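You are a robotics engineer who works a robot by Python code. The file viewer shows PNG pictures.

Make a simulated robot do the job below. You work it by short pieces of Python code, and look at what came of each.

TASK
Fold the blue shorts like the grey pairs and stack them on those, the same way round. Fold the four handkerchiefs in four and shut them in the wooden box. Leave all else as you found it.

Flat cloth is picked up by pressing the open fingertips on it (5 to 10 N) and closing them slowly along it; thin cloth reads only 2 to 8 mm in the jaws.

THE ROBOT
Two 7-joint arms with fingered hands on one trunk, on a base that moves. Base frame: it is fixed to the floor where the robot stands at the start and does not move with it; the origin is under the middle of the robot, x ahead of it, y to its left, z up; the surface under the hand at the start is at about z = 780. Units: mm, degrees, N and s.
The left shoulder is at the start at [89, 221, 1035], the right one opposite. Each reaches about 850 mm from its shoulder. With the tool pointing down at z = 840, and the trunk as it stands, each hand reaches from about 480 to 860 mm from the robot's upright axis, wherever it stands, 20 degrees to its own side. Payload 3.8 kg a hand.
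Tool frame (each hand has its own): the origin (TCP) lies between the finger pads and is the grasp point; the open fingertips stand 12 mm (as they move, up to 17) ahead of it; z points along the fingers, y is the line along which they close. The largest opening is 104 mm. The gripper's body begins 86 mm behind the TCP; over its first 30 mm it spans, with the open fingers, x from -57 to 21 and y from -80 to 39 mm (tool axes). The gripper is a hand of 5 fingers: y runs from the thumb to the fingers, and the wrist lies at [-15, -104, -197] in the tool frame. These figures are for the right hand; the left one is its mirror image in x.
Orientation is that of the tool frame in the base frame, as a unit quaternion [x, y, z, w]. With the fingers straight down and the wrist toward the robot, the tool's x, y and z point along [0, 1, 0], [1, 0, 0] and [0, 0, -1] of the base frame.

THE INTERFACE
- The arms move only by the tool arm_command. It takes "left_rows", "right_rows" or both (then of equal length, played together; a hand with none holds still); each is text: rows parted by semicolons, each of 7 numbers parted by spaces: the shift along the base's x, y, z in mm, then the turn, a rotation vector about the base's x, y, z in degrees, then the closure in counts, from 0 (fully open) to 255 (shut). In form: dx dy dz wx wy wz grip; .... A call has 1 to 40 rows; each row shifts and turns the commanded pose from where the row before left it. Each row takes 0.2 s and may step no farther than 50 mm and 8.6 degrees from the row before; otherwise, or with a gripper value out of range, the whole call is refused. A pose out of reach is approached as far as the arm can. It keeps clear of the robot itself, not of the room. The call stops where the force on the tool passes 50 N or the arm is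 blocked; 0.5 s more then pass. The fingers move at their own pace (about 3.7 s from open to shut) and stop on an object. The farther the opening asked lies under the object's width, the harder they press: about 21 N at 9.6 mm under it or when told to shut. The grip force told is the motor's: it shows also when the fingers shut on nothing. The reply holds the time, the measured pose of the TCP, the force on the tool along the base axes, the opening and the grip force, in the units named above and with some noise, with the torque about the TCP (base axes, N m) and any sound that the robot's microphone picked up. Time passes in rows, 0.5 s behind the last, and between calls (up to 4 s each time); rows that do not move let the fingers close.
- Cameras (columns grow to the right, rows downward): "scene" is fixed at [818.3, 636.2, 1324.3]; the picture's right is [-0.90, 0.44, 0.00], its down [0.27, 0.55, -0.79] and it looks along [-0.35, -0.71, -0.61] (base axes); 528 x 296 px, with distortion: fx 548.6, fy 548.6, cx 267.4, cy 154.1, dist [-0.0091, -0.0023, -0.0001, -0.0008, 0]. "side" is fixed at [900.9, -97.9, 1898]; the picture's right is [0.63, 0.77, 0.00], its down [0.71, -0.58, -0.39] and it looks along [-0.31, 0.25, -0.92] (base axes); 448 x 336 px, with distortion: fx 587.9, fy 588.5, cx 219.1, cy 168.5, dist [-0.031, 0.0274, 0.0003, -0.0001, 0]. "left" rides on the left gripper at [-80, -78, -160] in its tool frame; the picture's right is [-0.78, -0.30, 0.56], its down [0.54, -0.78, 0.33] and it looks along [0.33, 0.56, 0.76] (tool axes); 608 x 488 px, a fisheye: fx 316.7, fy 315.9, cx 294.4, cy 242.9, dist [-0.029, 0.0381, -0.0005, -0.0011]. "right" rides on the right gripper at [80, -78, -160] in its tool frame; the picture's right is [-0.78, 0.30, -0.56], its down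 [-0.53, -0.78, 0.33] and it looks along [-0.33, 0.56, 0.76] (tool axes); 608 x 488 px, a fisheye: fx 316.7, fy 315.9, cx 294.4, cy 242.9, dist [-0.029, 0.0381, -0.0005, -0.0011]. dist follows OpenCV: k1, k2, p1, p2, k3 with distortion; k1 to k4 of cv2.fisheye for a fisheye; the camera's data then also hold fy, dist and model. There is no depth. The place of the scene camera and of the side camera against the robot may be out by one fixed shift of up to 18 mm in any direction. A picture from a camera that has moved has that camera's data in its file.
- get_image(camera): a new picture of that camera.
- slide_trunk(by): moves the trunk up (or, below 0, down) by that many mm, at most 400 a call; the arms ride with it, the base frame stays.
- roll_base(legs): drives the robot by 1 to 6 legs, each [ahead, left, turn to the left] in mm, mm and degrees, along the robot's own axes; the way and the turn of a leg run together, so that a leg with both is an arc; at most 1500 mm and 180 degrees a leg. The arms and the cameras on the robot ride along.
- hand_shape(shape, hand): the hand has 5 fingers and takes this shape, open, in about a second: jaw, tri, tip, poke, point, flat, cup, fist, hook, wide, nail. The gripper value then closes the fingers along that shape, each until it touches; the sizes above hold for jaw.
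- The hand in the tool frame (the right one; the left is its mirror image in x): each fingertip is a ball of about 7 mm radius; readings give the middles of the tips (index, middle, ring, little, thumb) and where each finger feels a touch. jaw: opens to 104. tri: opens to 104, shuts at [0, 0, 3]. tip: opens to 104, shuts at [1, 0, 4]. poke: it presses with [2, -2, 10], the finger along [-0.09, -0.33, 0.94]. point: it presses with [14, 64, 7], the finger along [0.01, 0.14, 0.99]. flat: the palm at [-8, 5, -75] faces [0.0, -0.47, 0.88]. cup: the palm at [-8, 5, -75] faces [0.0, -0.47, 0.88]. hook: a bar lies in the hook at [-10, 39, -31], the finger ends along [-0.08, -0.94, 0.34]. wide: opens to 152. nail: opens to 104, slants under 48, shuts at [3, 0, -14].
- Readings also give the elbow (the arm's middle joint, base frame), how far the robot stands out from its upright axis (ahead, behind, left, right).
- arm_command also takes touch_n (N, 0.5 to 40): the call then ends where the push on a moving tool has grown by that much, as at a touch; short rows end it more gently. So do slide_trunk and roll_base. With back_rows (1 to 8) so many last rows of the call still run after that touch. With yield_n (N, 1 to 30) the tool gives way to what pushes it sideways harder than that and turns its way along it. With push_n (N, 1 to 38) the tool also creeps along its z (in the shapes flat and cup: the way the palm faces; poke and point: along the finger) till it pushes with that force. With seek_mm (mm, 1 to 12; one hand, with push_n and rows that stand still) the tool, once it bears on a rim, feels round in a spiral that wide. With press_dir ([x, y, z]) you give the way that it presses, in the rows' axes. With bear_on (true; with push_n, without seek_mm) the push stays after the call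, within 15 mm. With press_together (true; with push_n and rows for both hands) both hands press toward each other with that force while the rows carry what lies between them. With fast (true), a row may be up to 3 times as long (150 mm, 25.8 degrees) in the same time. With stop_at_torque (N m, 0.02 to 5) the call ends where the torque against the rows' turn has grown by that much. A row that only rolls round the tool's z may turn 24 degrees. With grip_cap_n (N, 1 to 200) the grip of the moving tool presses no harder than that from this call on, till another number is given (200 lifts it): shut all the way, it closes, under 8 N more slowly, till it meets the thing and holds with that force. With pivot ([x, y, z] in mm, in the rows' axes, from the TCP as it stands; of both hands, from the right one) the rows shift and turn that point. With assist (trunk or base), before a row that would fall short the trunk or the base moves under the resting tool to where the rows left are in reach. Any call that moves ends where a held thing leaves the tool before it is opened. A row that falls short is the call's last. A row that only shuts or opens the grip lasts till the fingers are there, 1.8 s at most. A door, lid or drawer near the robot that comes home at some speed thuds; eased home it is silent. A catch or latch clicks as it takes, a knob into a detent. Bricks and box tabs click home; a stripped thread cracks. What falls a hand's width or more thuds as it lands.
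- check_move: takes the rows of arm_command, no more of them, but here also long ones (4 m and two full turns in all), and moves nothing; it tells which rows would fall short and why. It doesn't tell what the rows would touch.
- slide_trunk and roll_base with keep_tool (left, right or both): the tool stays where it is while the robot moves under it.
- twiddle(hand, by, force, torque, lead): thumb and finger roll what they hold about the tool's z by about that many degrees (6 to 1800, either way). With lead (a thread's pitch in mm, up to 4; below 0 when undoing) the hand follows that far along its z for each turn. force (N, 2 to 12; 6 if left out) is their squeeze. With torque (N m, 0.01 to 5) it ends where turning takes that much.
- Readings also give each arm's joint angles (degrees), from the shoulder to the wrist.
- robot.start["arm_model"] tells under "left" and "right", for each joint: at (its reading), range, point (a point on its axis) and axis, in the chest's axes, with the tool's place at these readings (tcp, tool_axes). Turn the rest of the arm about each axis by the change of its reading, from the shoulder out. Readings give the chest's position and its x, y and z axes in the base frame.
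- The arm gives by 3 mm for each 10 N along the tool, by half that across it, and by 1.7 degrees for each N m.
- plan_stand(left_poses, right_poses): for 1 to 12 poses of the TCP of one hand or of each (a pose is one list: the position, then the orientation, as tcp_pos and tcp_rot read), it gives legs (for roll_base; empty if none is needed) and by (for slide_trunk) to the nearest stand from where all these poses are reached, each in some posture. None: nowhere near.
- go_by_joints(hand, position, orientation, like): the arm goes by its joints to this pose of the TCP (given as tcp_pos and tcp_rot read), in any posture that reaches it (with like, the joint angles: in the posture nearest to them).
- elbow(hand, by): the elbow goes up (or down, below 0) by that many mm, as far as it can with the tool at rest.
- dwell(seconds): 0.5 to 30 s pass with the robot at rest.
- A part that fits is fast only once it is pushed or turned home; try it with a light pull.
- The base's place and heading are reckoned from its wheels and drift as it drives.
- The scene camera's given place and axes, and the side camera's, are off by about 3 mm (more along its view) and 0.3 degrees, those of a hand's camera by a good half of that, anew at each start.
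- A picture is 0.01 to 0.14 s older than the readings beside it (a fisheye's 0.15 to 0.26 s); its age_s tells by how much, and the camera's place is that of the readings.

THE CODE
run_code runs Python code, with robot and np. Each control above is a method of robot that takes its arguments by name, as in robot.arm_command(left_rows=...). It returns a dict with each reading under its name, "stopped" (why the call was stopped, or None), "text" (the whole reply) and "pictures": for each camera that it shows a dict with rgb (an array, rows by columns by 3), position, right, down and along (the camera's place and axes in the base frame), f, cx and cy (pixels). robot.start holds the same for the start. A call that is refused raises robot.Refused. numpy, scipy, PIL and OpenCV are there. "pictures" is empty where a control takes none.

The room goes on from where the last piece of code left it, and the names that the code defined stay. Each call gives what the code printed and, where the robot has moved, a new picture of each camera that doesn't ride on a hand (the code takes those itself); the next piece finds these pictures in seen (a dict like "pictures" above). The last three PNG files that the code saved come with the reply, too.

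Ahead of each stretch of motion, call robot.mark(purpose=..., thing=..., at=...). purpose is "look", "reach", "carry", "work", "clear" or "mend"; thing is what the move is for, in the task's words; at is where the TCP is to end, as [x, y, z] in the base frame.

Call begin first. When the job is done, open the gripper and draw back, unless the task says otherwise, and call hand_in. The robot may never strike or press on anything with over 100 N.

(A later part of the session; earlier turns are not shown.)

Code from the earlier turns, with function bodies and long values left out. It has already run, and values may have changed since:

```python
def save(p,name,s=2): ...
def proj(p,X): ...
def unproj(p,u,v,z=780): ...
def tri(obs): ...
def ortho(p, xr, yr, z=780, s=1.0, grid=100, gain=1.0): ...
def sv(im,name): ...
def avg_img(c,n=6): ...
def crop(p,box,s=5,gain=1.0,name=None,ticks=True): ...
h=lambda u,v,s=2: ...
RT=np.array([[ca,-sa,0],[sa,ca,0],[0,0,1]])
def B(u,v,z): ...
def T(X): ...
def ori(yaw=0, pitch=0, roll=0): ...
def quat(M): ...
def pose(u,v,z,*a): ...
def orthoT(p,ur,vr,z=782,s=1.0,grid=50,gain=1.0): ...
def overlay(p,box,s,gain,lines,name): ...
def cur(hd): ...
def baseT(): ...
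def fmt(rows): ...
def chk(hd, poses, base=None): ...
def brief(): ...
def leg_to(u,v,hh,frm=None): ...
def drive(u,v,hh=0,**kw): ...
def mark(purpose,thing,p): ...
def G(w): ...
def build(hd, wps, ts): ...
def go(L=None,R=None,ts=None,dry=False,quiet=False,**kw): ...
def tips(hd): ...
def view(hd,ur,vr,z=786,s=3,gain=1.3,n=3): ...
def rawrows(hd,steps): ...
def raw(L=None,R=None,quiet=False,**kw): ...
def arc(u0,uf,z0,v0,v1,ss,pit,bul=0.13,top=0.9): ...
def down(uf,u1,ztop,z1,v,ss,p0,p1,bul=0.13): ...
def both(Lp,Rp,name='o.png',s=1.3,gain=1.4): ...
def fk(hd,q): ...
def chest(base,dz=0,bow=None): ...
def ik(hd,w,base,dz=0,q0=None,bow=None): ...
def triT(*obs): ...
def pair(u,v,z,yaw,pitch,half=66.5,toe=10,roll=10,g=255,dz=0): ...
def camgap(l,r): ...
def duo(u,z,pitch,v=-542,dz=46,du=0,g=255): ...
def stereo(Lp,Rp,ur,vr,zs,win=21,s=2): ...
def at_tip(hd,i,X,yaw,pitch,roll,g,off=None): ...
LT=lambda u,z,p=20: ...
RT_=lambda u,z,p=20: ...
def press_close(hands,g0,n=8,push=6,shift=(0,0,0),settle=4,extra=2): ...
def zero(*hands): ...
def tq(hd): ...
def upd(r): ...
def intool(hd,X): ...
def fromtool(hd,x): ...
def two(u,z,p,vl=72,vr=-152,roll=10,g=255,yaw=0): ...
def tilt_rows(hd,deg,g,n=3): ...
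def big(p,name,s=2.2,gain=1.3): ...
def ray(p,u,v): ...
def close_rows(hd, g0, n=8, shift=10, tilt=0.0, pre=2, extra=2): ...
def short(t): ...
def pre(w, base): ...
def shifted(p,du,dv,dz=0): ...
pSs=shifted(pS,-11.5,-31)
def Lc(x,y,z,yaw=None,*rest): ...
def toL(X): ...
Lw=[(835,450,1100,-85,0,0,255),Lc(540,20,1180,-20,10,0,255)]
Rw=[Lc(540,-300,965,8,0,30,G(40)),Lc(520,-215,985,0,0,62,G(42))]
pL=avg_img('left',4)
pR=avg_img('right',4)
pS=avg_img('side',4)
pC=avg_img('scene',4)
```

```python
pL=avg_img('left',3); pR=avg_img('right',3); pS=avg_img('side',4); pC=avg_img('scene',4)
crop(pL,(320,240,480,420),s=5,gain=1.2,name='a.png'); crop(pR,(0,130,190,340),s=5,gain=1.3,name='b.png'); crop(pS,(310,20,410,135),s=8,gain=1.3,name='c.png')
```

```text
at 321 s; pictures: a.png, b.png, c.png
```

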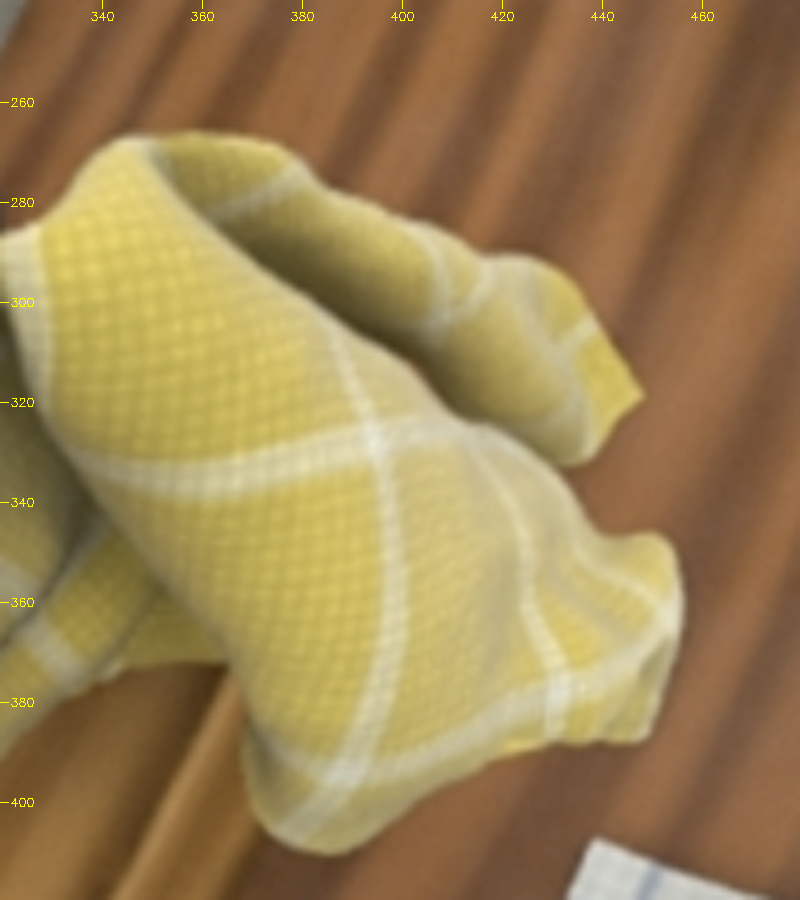

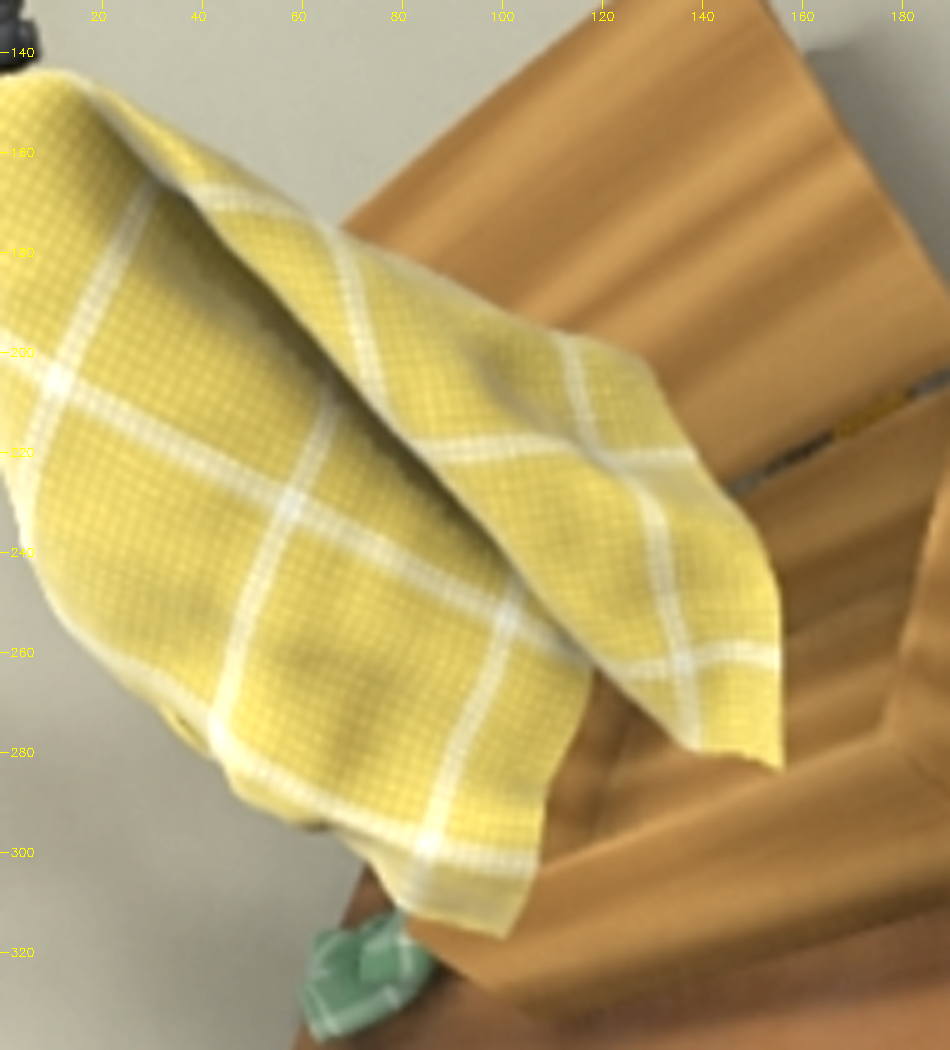

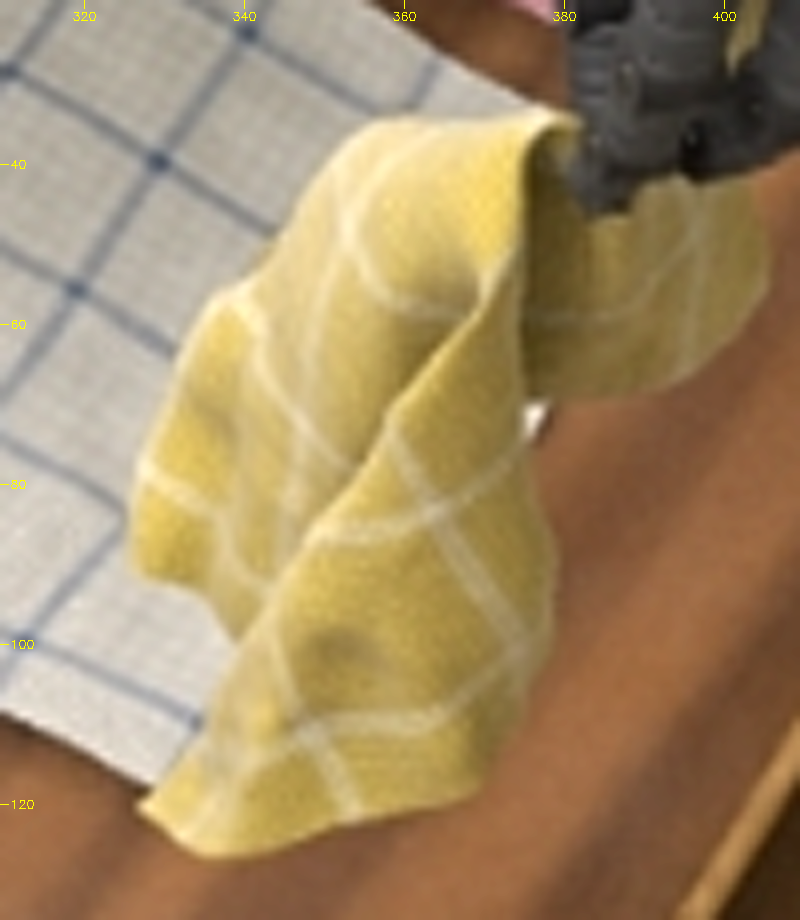

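```python
def tl(*o):
    X,e=triT(*o); return toL(X),np.round(e,1)
F=dict(c1=((448,319),(156,283)),e1=((438,304),(156,260)),e2=((437,330),(138,279)),x1=((432,310),(136.5,262)),x2=((416,297),(119,221)),e3=((418,291),(139,221)),c2=((449,387),(100,316.5)),x3=((452,364),(85,300)))
Q={}
for k_,(a,b) in F.items():
    Q[k_],e=tl((pL,*a),(pR,*b)); print(k_,Q[k_].round(0),e)
n=np.cross(Q['e1']-Q['c1'],Q['e2']-Q['c1']); print('normal',(n/np.linalg.norm(n)).round(2), np.linalg.norm(Q['e1']-Q['c1']),np.linalg.norm(Q['e2']-Q['c1']),np.linalg.norm(Q['x1']-Q['c1']))
print(toL(tips('right')))
```

```text
c1 [536. -45. 972.] [0.2 0.2]
e1 [552. -49. 988.] [0.4 0.4]
e2 [532. -27. 983.] [0.7 0.7]
x1 [ 544.  -39. 1001.] [3. 3.]
x2 [ 557.  -37. 1039.] [3. 3.]
e3 [ 569.  -44. 1024.] [3.9 3.9]
c2 [479.   7. 984.] [1.4 1.4]
x3 [ 484.  -13. 1016.] [1.4 1.4]
normal [-0.7 -0.5  0.6] 23.22004636667486 21.42547855680118 30.927776844700286
[[ 548.6 -208.9  988.5]
 [ 547.5 -216.3  972.8]
 [ 547.9 -227.   960.1]
 [ 550.3 -245.4  953.8]
 [ 491.3 -212.5  983.8]]
at 321 s; pictures: none, as the robot has not moved
```

```python
w2=Lc(545,-38,990,8,0,80,G(50)); w1=Lc(552,-100,996,8,0,76,G(50))
mark('mend','yellow handkerchief',w2[:3])
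r=go(R=[w1,w2],ts=[6,11])
pL=avg_img('left',2); pR=avg_img('right',2); pC=avg_img('scene',2)
crop(pL,(370,240,520,400),s=5,gain=1.3,name='a.png'); crop(pR,(170,190,380,400),s=4,gain=1.4,name='b.png')
print(toL(tips('right')))
```

```text
t323.9 base[216.4 394.3 -21.1] l: p[ 727.2  218.3 1180. ] F[0.1 0.3 0.1] w0.0 gf21.3 | r: p[711.4 163.2 989.4] F[ 0.2 -0.5  0.1] w49.4 gf0.0  
[[575.8 -27.7 994.7]
 [577.6 -30.2 977.5]
 [577.6 -37.3 962.2]
 [582.7 -51.4 950.1]
 [512.2 -38.8 988.6]]
at 324 s; pictures: scene, side, a.png, b.png
```

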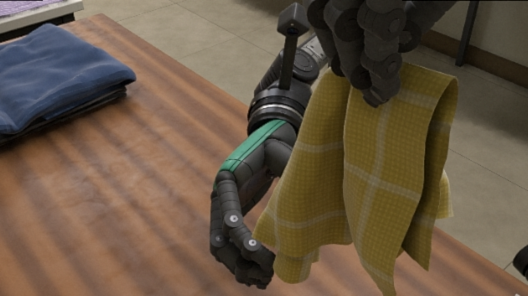

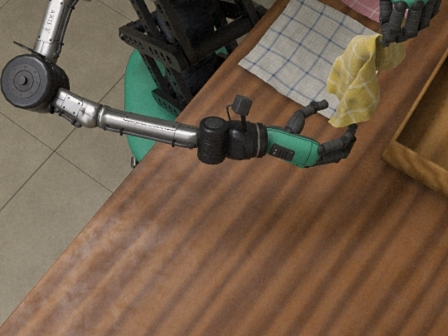

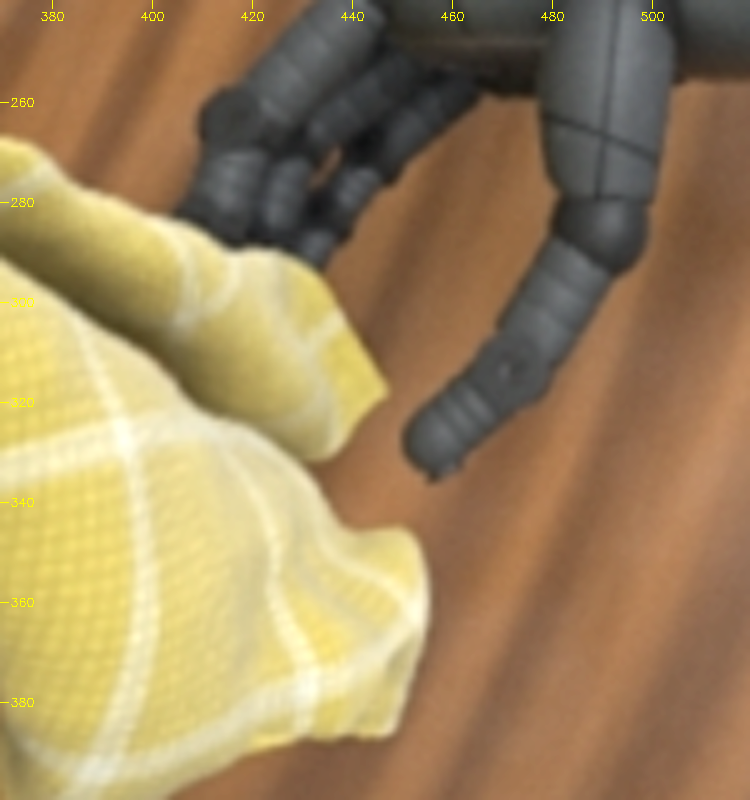

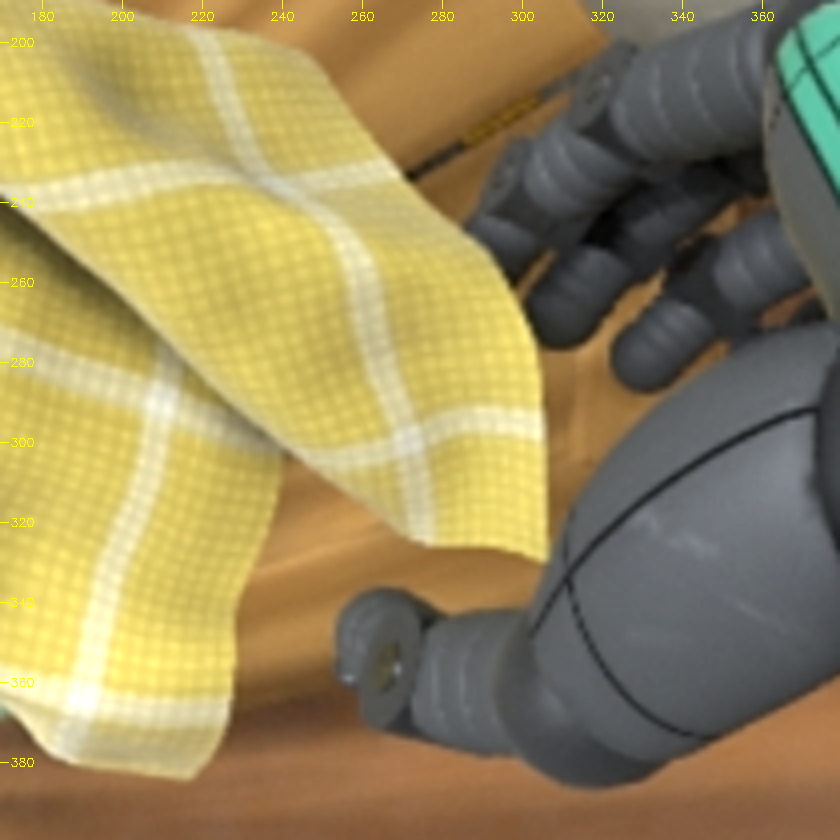

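```python
mark('mend','yellow handkerchief',Lc(545,-110,1165))
r=raw(R=[(0,0,0,255)]*2)
pR=avg_img('right',1); crop(pR,(170,190,380,400),s=4,gain=1.4,name='a.png')
Lw=[Lc(540,35,1165,-15,8,0,255),Lc(540,45,1160,-10,5,-5,G(25)),Lc(535,140,1090,-5,0,-30,G(42)),Lc(525,130,960,0,0,-62,G(45))]
Rw=[Lc(545,-120,1100,4,0,45,255),Lc(545,-130,1140,0,0,28,255),Lc(545,-120,1160,0,0,15,255),Lc(545,-110,1165,0,0,10,255)]
go(L=Lw,R=Rw,ts=[7,11,16,22],dry=True)
print([round(camgap(a,b)) for a,b in zip(Lw,Rw)])
```

```text
t326.8 base[216.4 394.3 -21.1] l: p[ 727.2  218.2 1180. ] F[0.2 0.3 0. ] w0.0 gf21.0 | r: p[711.4 162.7 989.5] F[ 0.2 -0.3  0.1] w0.0 gf20.7  
left max step 31.6 5.4
right max step 25.5 5.0
every row is in reach
[177, 134, 251, 373]
at 328 s; pictures: scene, side, a.png
```

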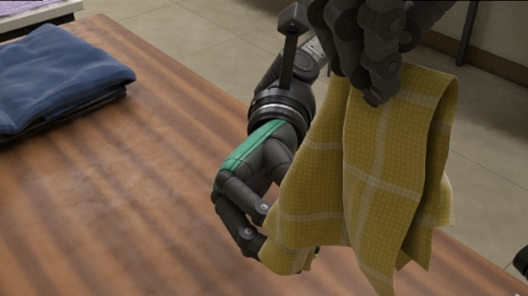

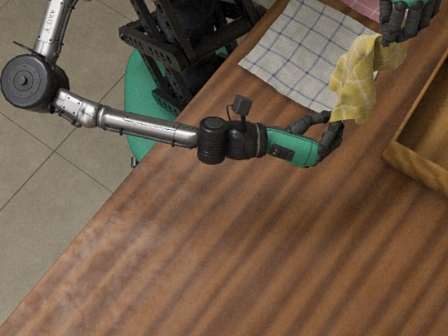

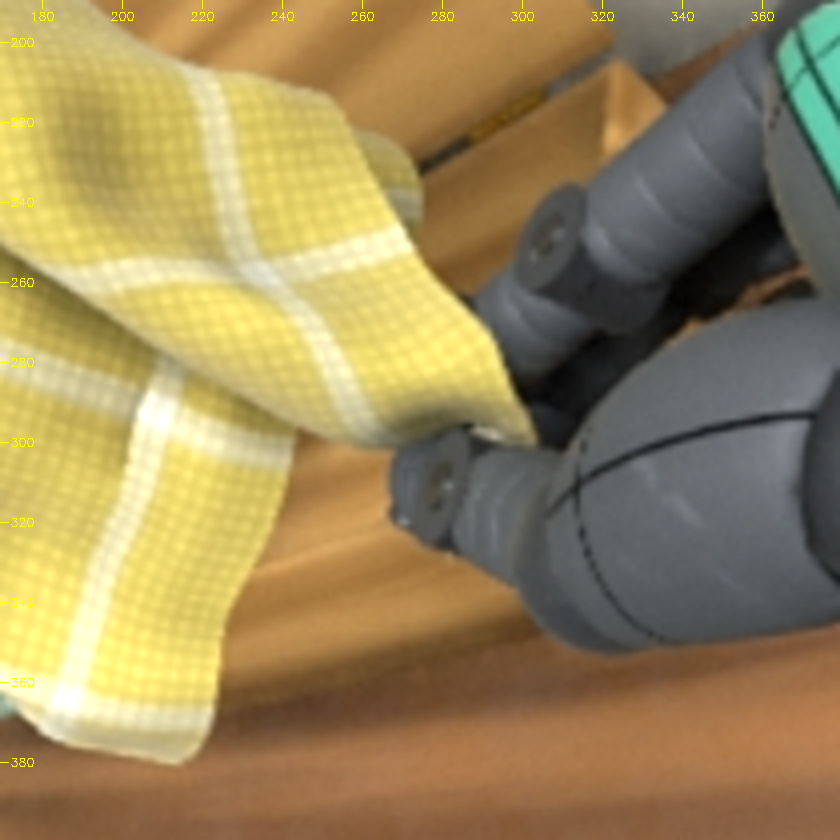

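```python
r=go(L=Lw,R=Rw,ts=[7,11,16,22])
```

```text
t333.1 base[216.4 394.3 -21.1] l: p[753.  327.6 959.2] F[-2.4 -0.8 -0.6] w43.5 gf0.2 | r: p[ 685.5   95.5 1165.6] F[0.1 0.1 0.1] w0.0 gf21.3
at 333 s; pictures: scene, side
```

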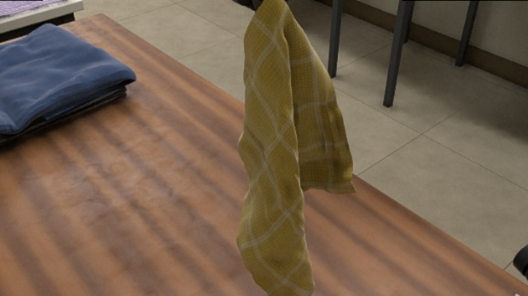

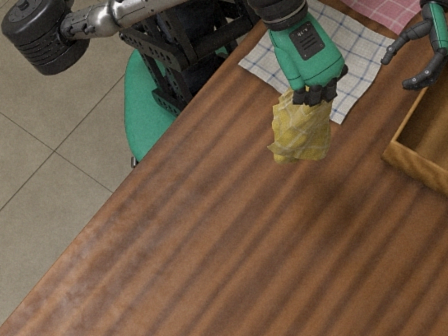

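```python
pL=avg_img('left',2); pR=avg_img('right',2); pS=avg_img('side',3); pC=avg_img('scene',3)
big(pL,'a.png',2.0,1.3); big(pR,'b.png',1.8,1.3); big(pC,'c.png',2.4,1.3)
```

```text
at 338 s; pictures: a.png, b.png, c.png
```

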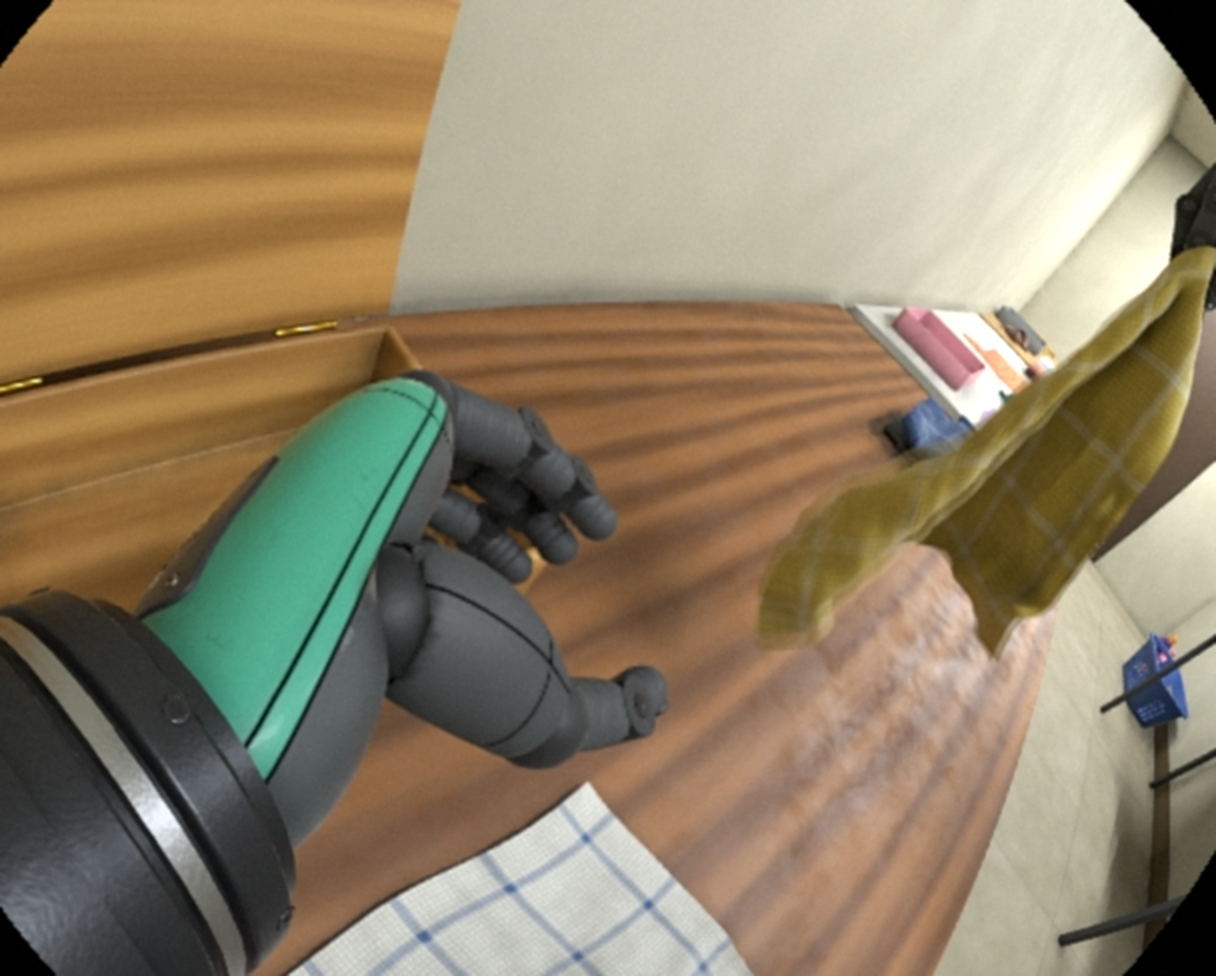

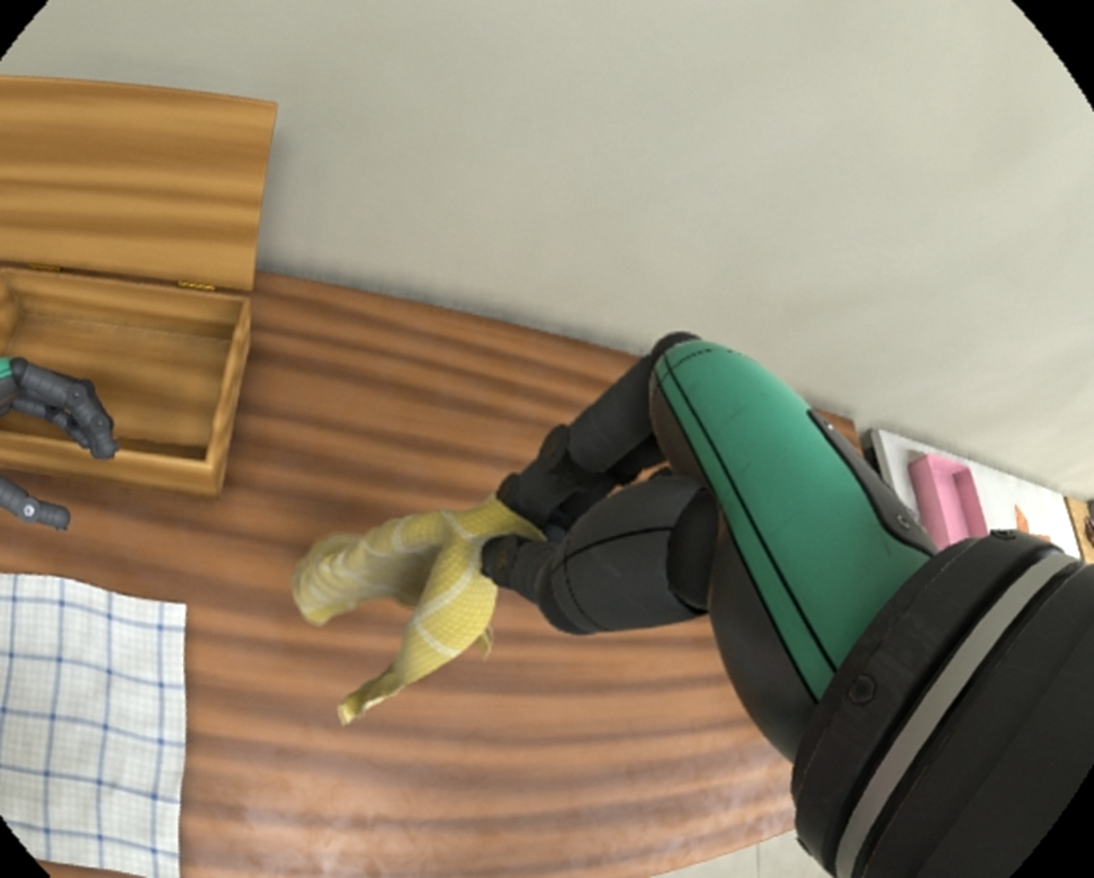

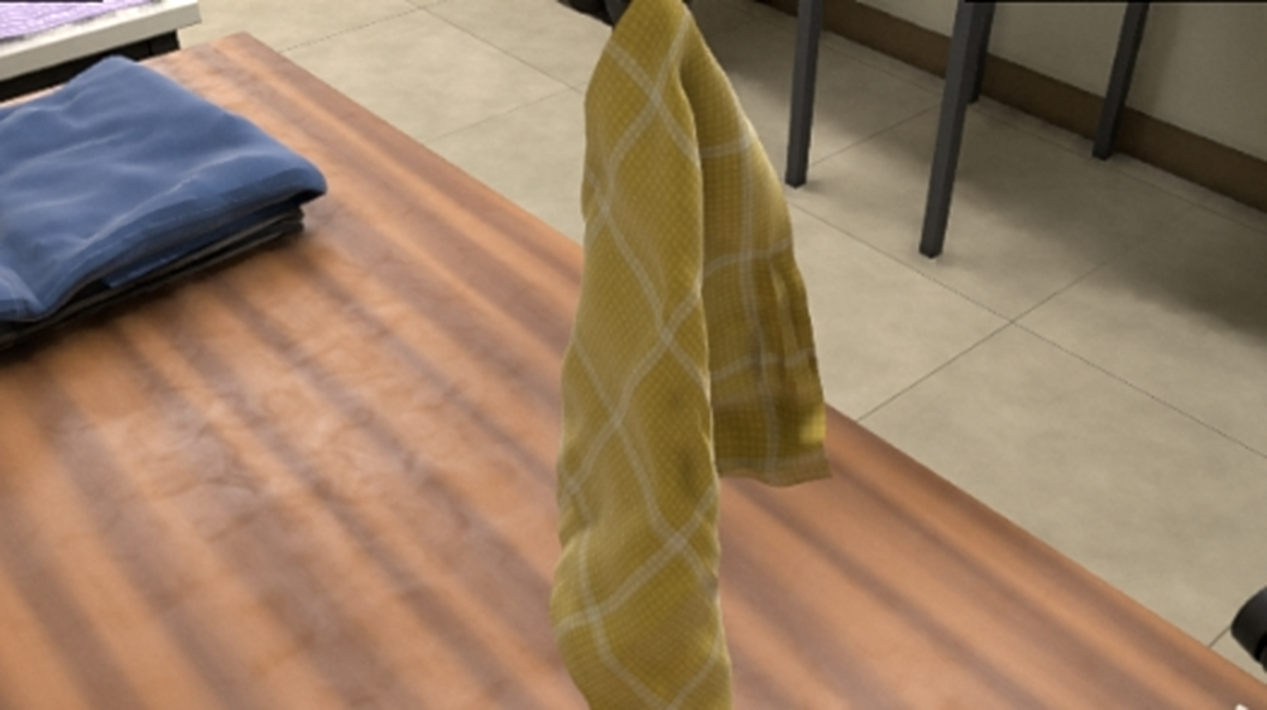

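```python
pL=avg_img('left',2); pR=avg_img('right',2); pC=avg_img('scene',3)
crop(pL,(440,200,600,345),s=6,gain=1.9,name='a.png'); crop(pR,(150,270,310,415),s=6,gain=1.2,name='b.png'); crop(pC,(260,60,380,215),s=6,gain=1.6,name='c.png')
```

```text
at 338 s; pictures: a.png, b.png, c.png
```

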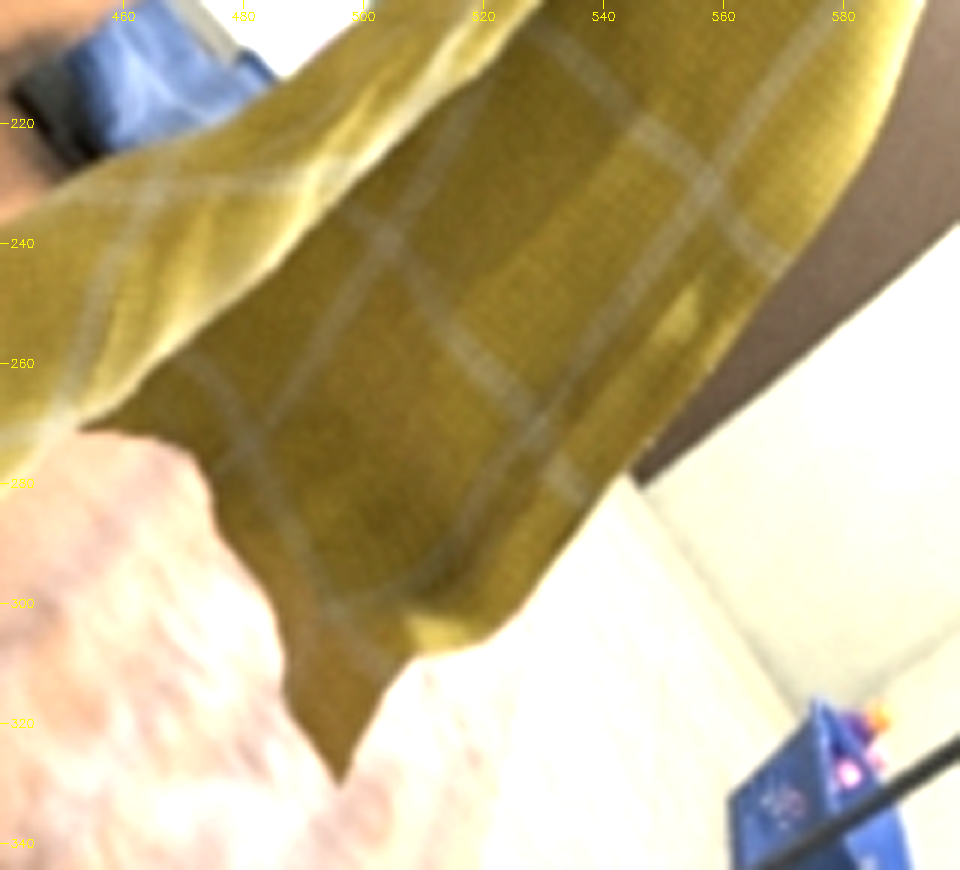

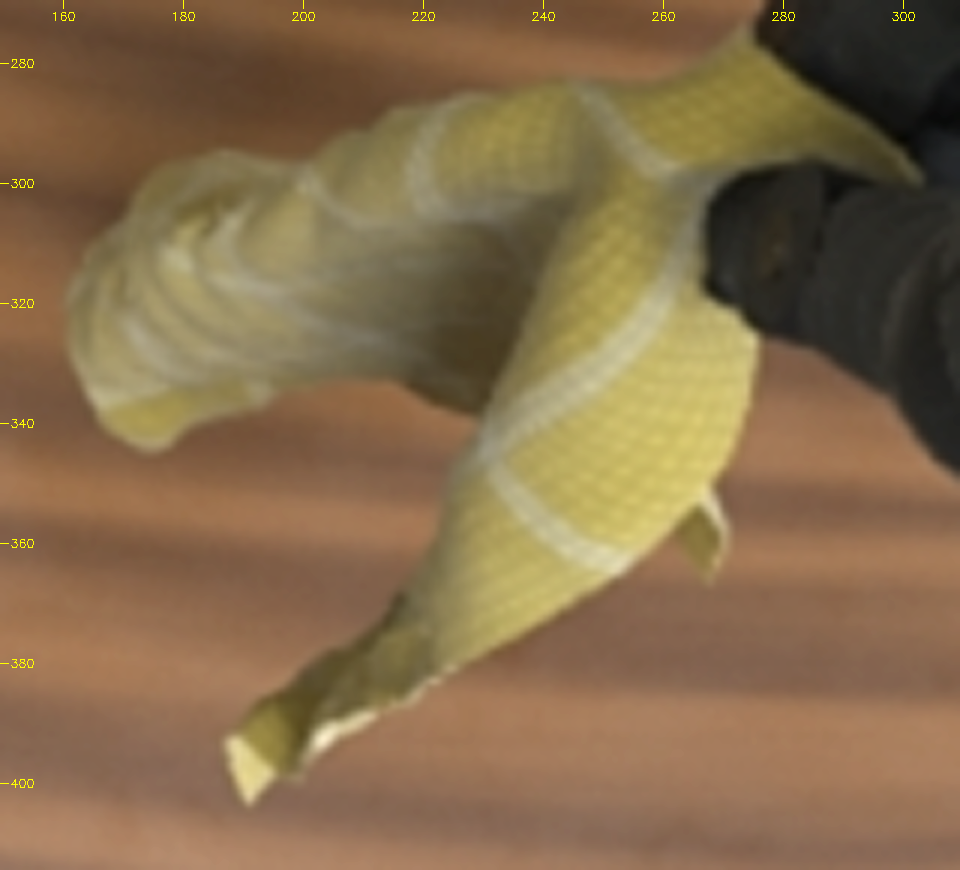

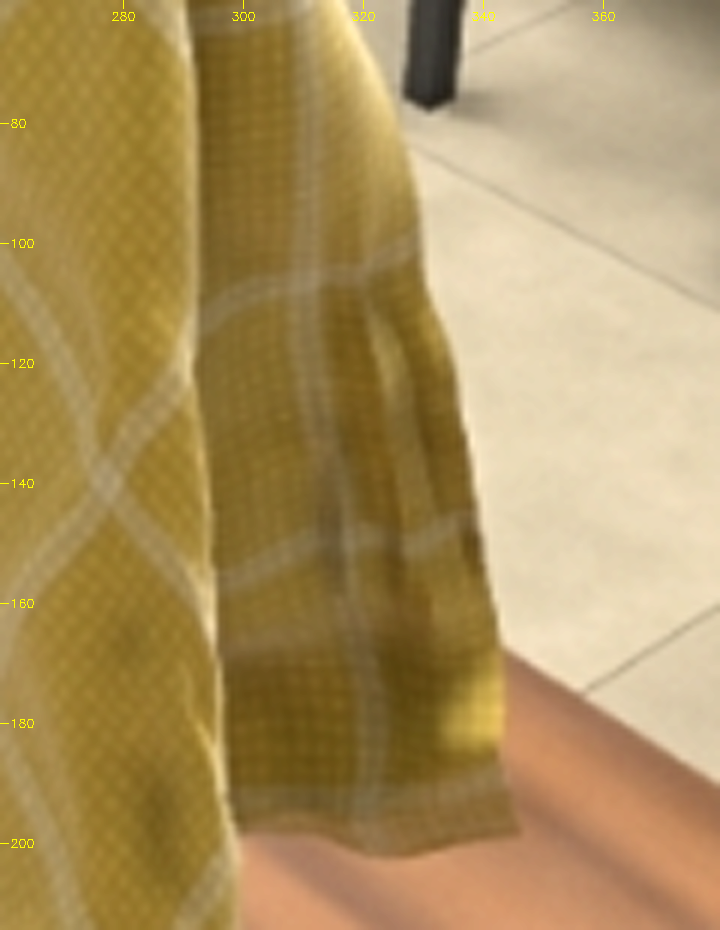

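```python
pCs=shifted(pC,-11.5,-31)
print('corner LR',tl((pL,496,330),(pR,191,403)))
print('corner LC',tl((pL,496,330),(pCs,346,198)))
print('bottom edge line LR',tl((pL,487,309),(pR,187,393)),'LC',tl((pL,487,309),(pCs,320,201)))
print('crossing LC',tl((pL,495,301),(pCs,321,193)))
print('side edge 2 LC',tl((pL,536,284),(pCs,339,146)),'3',tl((pL,570,244),(pCs,329,99)))
print('cross2 LC',tl((pL,529,271),(pCs,316,149)))
print('bottom2',tl((pL,475,278),(pCs,297,198)))
```

```text
corner LR (array([ 465.9, -103.7,  953.5]), array([0.5, 0.5]))
corner LC (array([ 466.5, -113.3,  948.4]), array([0.9, 0.9]))
bottom edge line LR (array([482.6, -93.3, 961.1]), array([7.2, 7.2])) LC (array([ 493.6, -117.3,  949.3]), array([0.9, 0.9]))
crossing LC (array([ 495.3, -112.9,  964.7]), array([1.2, 1.2]))
side edge 2 LC (array([ 481.5, -112.5, 1017.5]), array([0.3, 0.3])) 3 (array([ 492.6, -116.9, 1070. ]), array([1.3, 1.3]))
cross2 LC (array([ 499.9, -120.6, 1015.1]), array([1.7, 1.7]))
bottom2 (array([ 526.1, -106.4,  965.7]), array([5., 5.]))
at 338 s; pictures: none, as the robot has not moved
```

```python
Rw=[Lc(595,-45,1165,-40,0,10,255)]
Lw=[Lc(490,50,992,45,0,-70,G(45))]
go(L=Lw,R=Rw,ts=[12],dry=True); print(camgap(Lw[0],Rw[0]))
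print(short(chk('left',[Lw[0][:6],Lc(548,0,972,45,0,-70)])))
```

```text
left max step 9.7 4.7
right max step 8.5 4.1
every row is in reach
309.70663567423145
every row is in reach
at 338 s; pictures: scene, side
```

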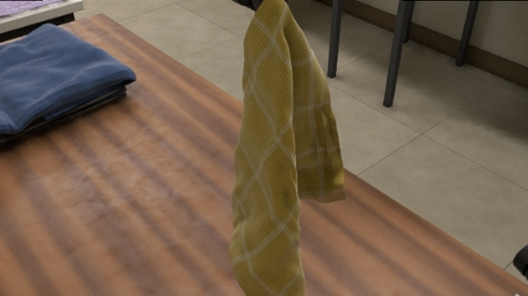

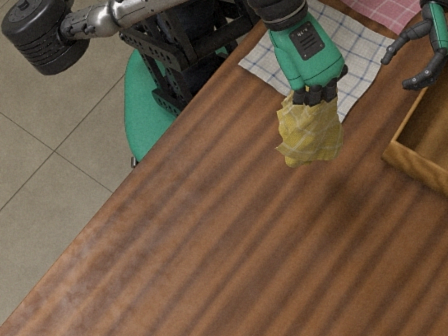

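```python
mark('mend','yellow handkerchief',Lw[0][:3])
r=go(L=Lw,R=Rw,ts=[12])
```

```text
t341.3 base[216.4 394.3 -21.1] l: p[692.3 264.3 993.3] F[-1.6 -0.2 -1.6] w43.5 gf0.0 | r: p[ 754.9  138.1 1164.8] F[0.  0.  0.1] w0.0 gf21.6
at 342 s; pictures: scene, side
```

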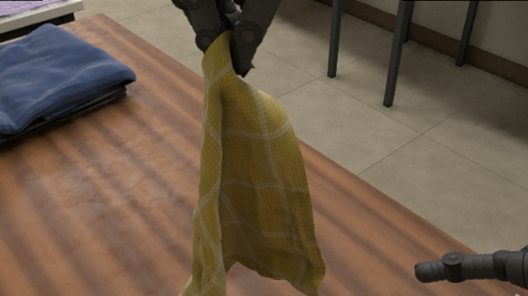

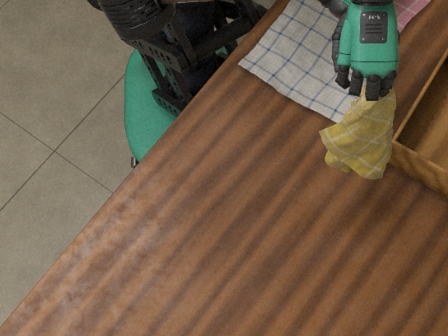

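```python
pL=avg_img('left',2); pR=avg_img('right',2)
Xc=B(*Lc(595-57,-45+55,953))
print(proj(pL,Xc),proj(pR,Xc))
crop(pL,(270,190,500,400),s=4,gain=1.5,name='a.png'); crop(pR,(90,270,310,470),s=4,gain=1.2,name='b.png')
```

```text
[329.1 319.4] [189.4 403.1]
at 344 s; pictures: a.png, b.png
```

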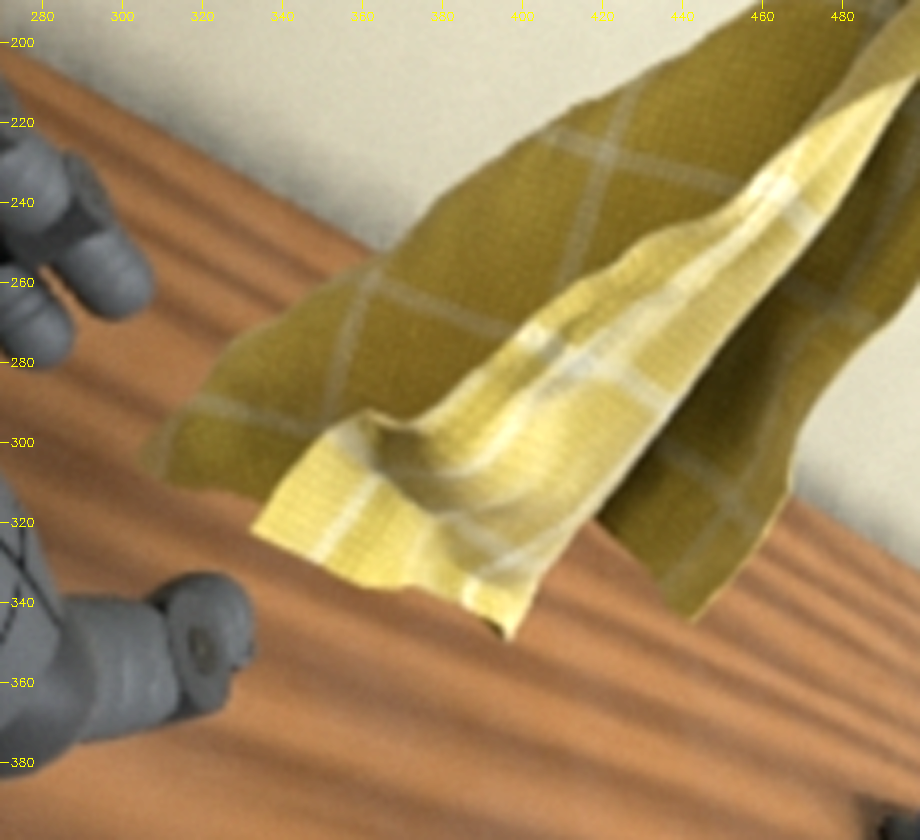

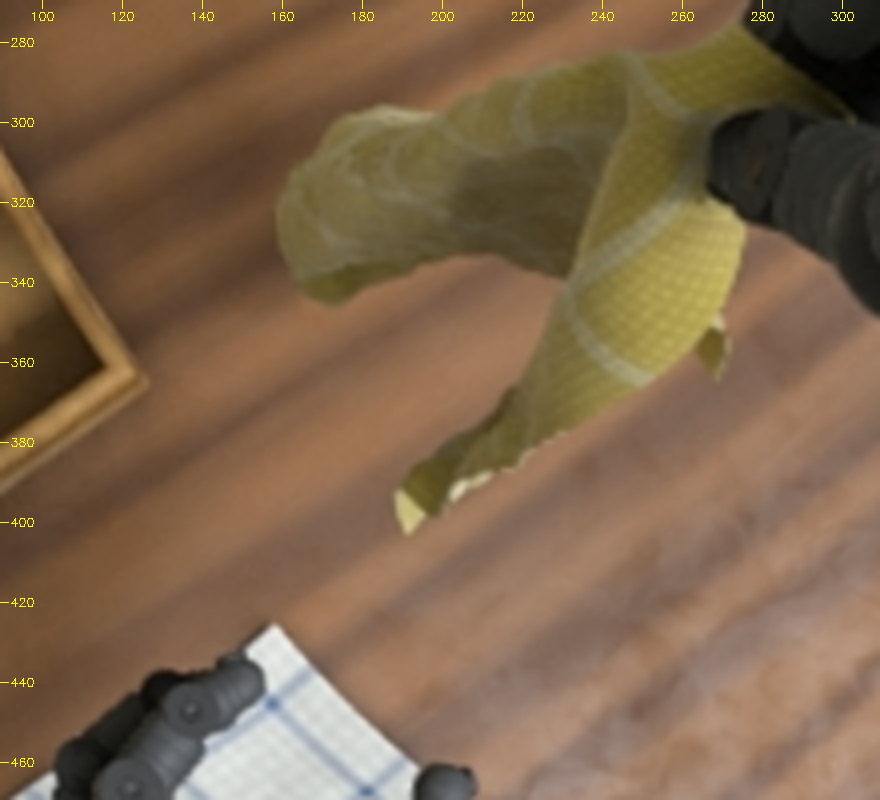

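```python
c,e=tl((pL,333,322),(pR,191.5,403)); print(c,e)
d=np.array([np.cos(np.radians(-40)),np.sin(np.radians(-40)),0])
pp=c+16*d+[0,0,17]+np.array([0.64,0.77,0])*2; print(pp, proj(pL,B(*Lc(*pp))))
w=Lc(*(pp-3.5*np.array([0.66,-0.66,-0.34])),45,0,-70,G(45))
mark('mend','yellow handkerchief',w[:3])
r=go(L=[w],ts=[6])
pL=avg_img('left',1); pR=avg_img('right',1)
crop(pL,(230,200,420,390),s=4,gain=1.5,name='a.png'); crop(pR,(120,330,270,470),s=5,gain=1.2,name='b.png')
```

```text
[537.4   7.  954.1] [0.7 0.7]
[550.9  -1.7 971.1] [356.8 307.5]
t345.5 base[216.4 394.3 -21.1] l: p[727.9 196.7 972.2] F[-2.3 -0.8 -1. ] w43.5 gf0.0 | r: p[ 755.   138.5 1164.4] F[ 0.1 -0.1  0.3] w0.0 gf21.3
at 345 s; pictures: scene, side, a.png, b.png
```

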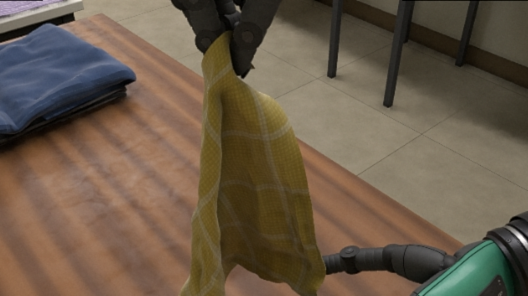

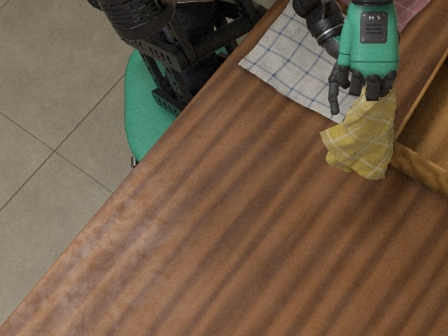

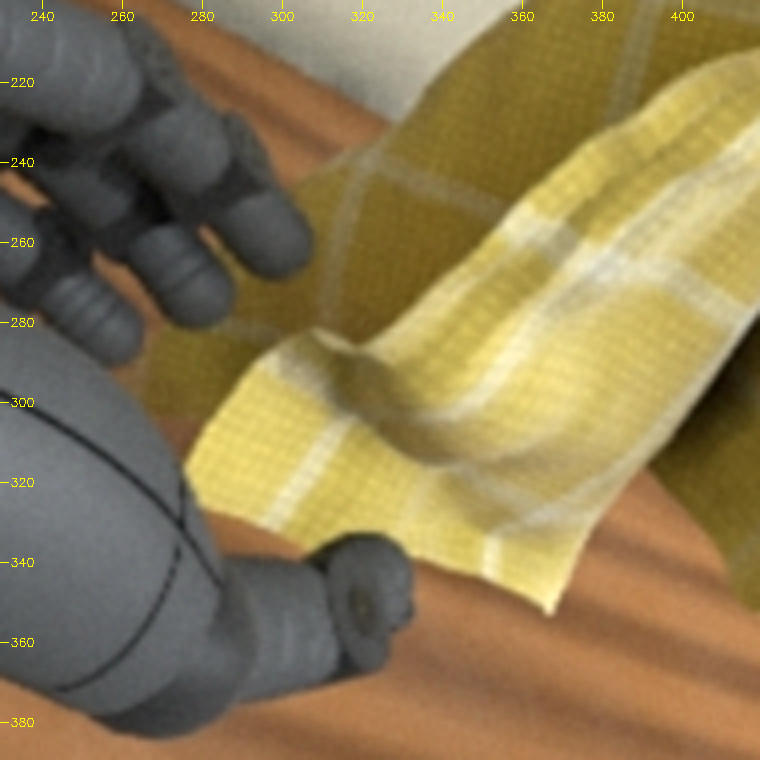

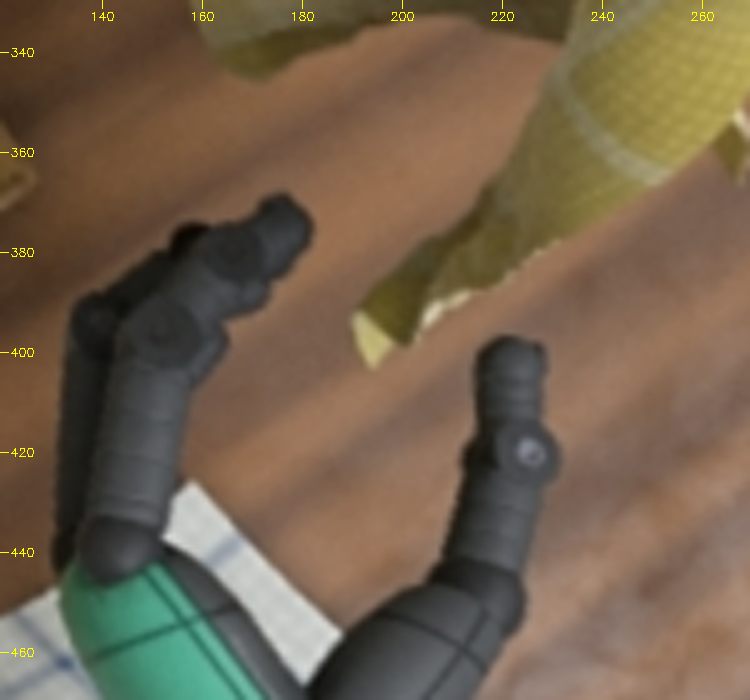

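```python
r=raw(L=[(0,0,0,255)]*2)
Lw=[Lc(550,5,1035,30,0,-50,255),Lc(560,-2,1100,0,0,-15,255)]
Rw=[Lc(585,-120,1150,-22,0,14,255),Lc(560,-208,1100,0,0,15,255)]
mark('mend','yellow handkerchief',Lw[-1][:3])
print([round(camgap(a,b)) for a,b in zip(Lw,Rw)],[round(float(np.linalg.norm(np.subtract(a[:3],b[:3])))) for a,b in zip(Lw,Rw)])
go(L=Lw,R=Rw,ts=[6,14],dry=True)
```

```text
t347.6 base[216.4 394.3 -21.1] l: p[727.8 196.9 972.1] F[-2.1 -0.9 -1.1] w0.0 gf18.3 | r: p[ 755.   138.4 1164.3] F[0.2 0.  0.3] w0.0 gf20.8  
[170, 134] [173, 206]
left max step 11.5 5.7
right max step 13.7 3.0
every row is in reach
at 348 s; pictures: scene, side
```

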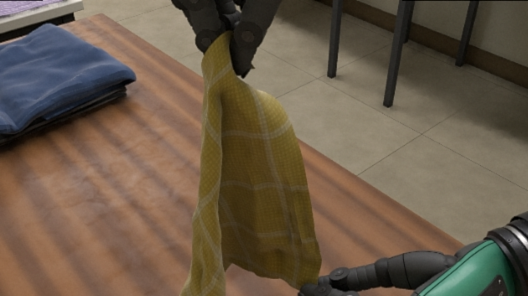

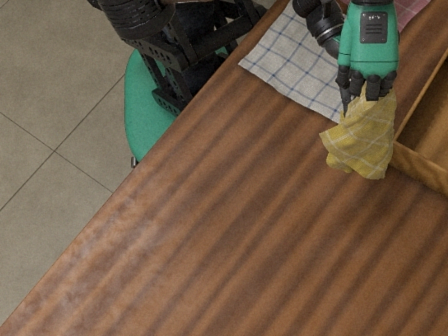

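```python
r=go(L=Lw,R=Rw,ts=[6,14])
pL=avg_img('left',1); pR=avg_img('right',1)
crop(pL,(240,200,608,488),s=3,gain=1.3,name='a.png'); crop(pR,(0,200,368,488),s=3,gain=1.3,name='b.png')
```

```text
t351.5 base[216.4 394.3 -21.1] l: p[ 737.7  191.5 1100.3] F[-0.4 -0.2  0.3] w0.0 gf20.8 | r: p[ 664.1   -0.8 1099.8] F[-0.1  0.1  0.1] w0.0 gf21.4
at 353 s; pictures: scene, side, a.png, b.png
```

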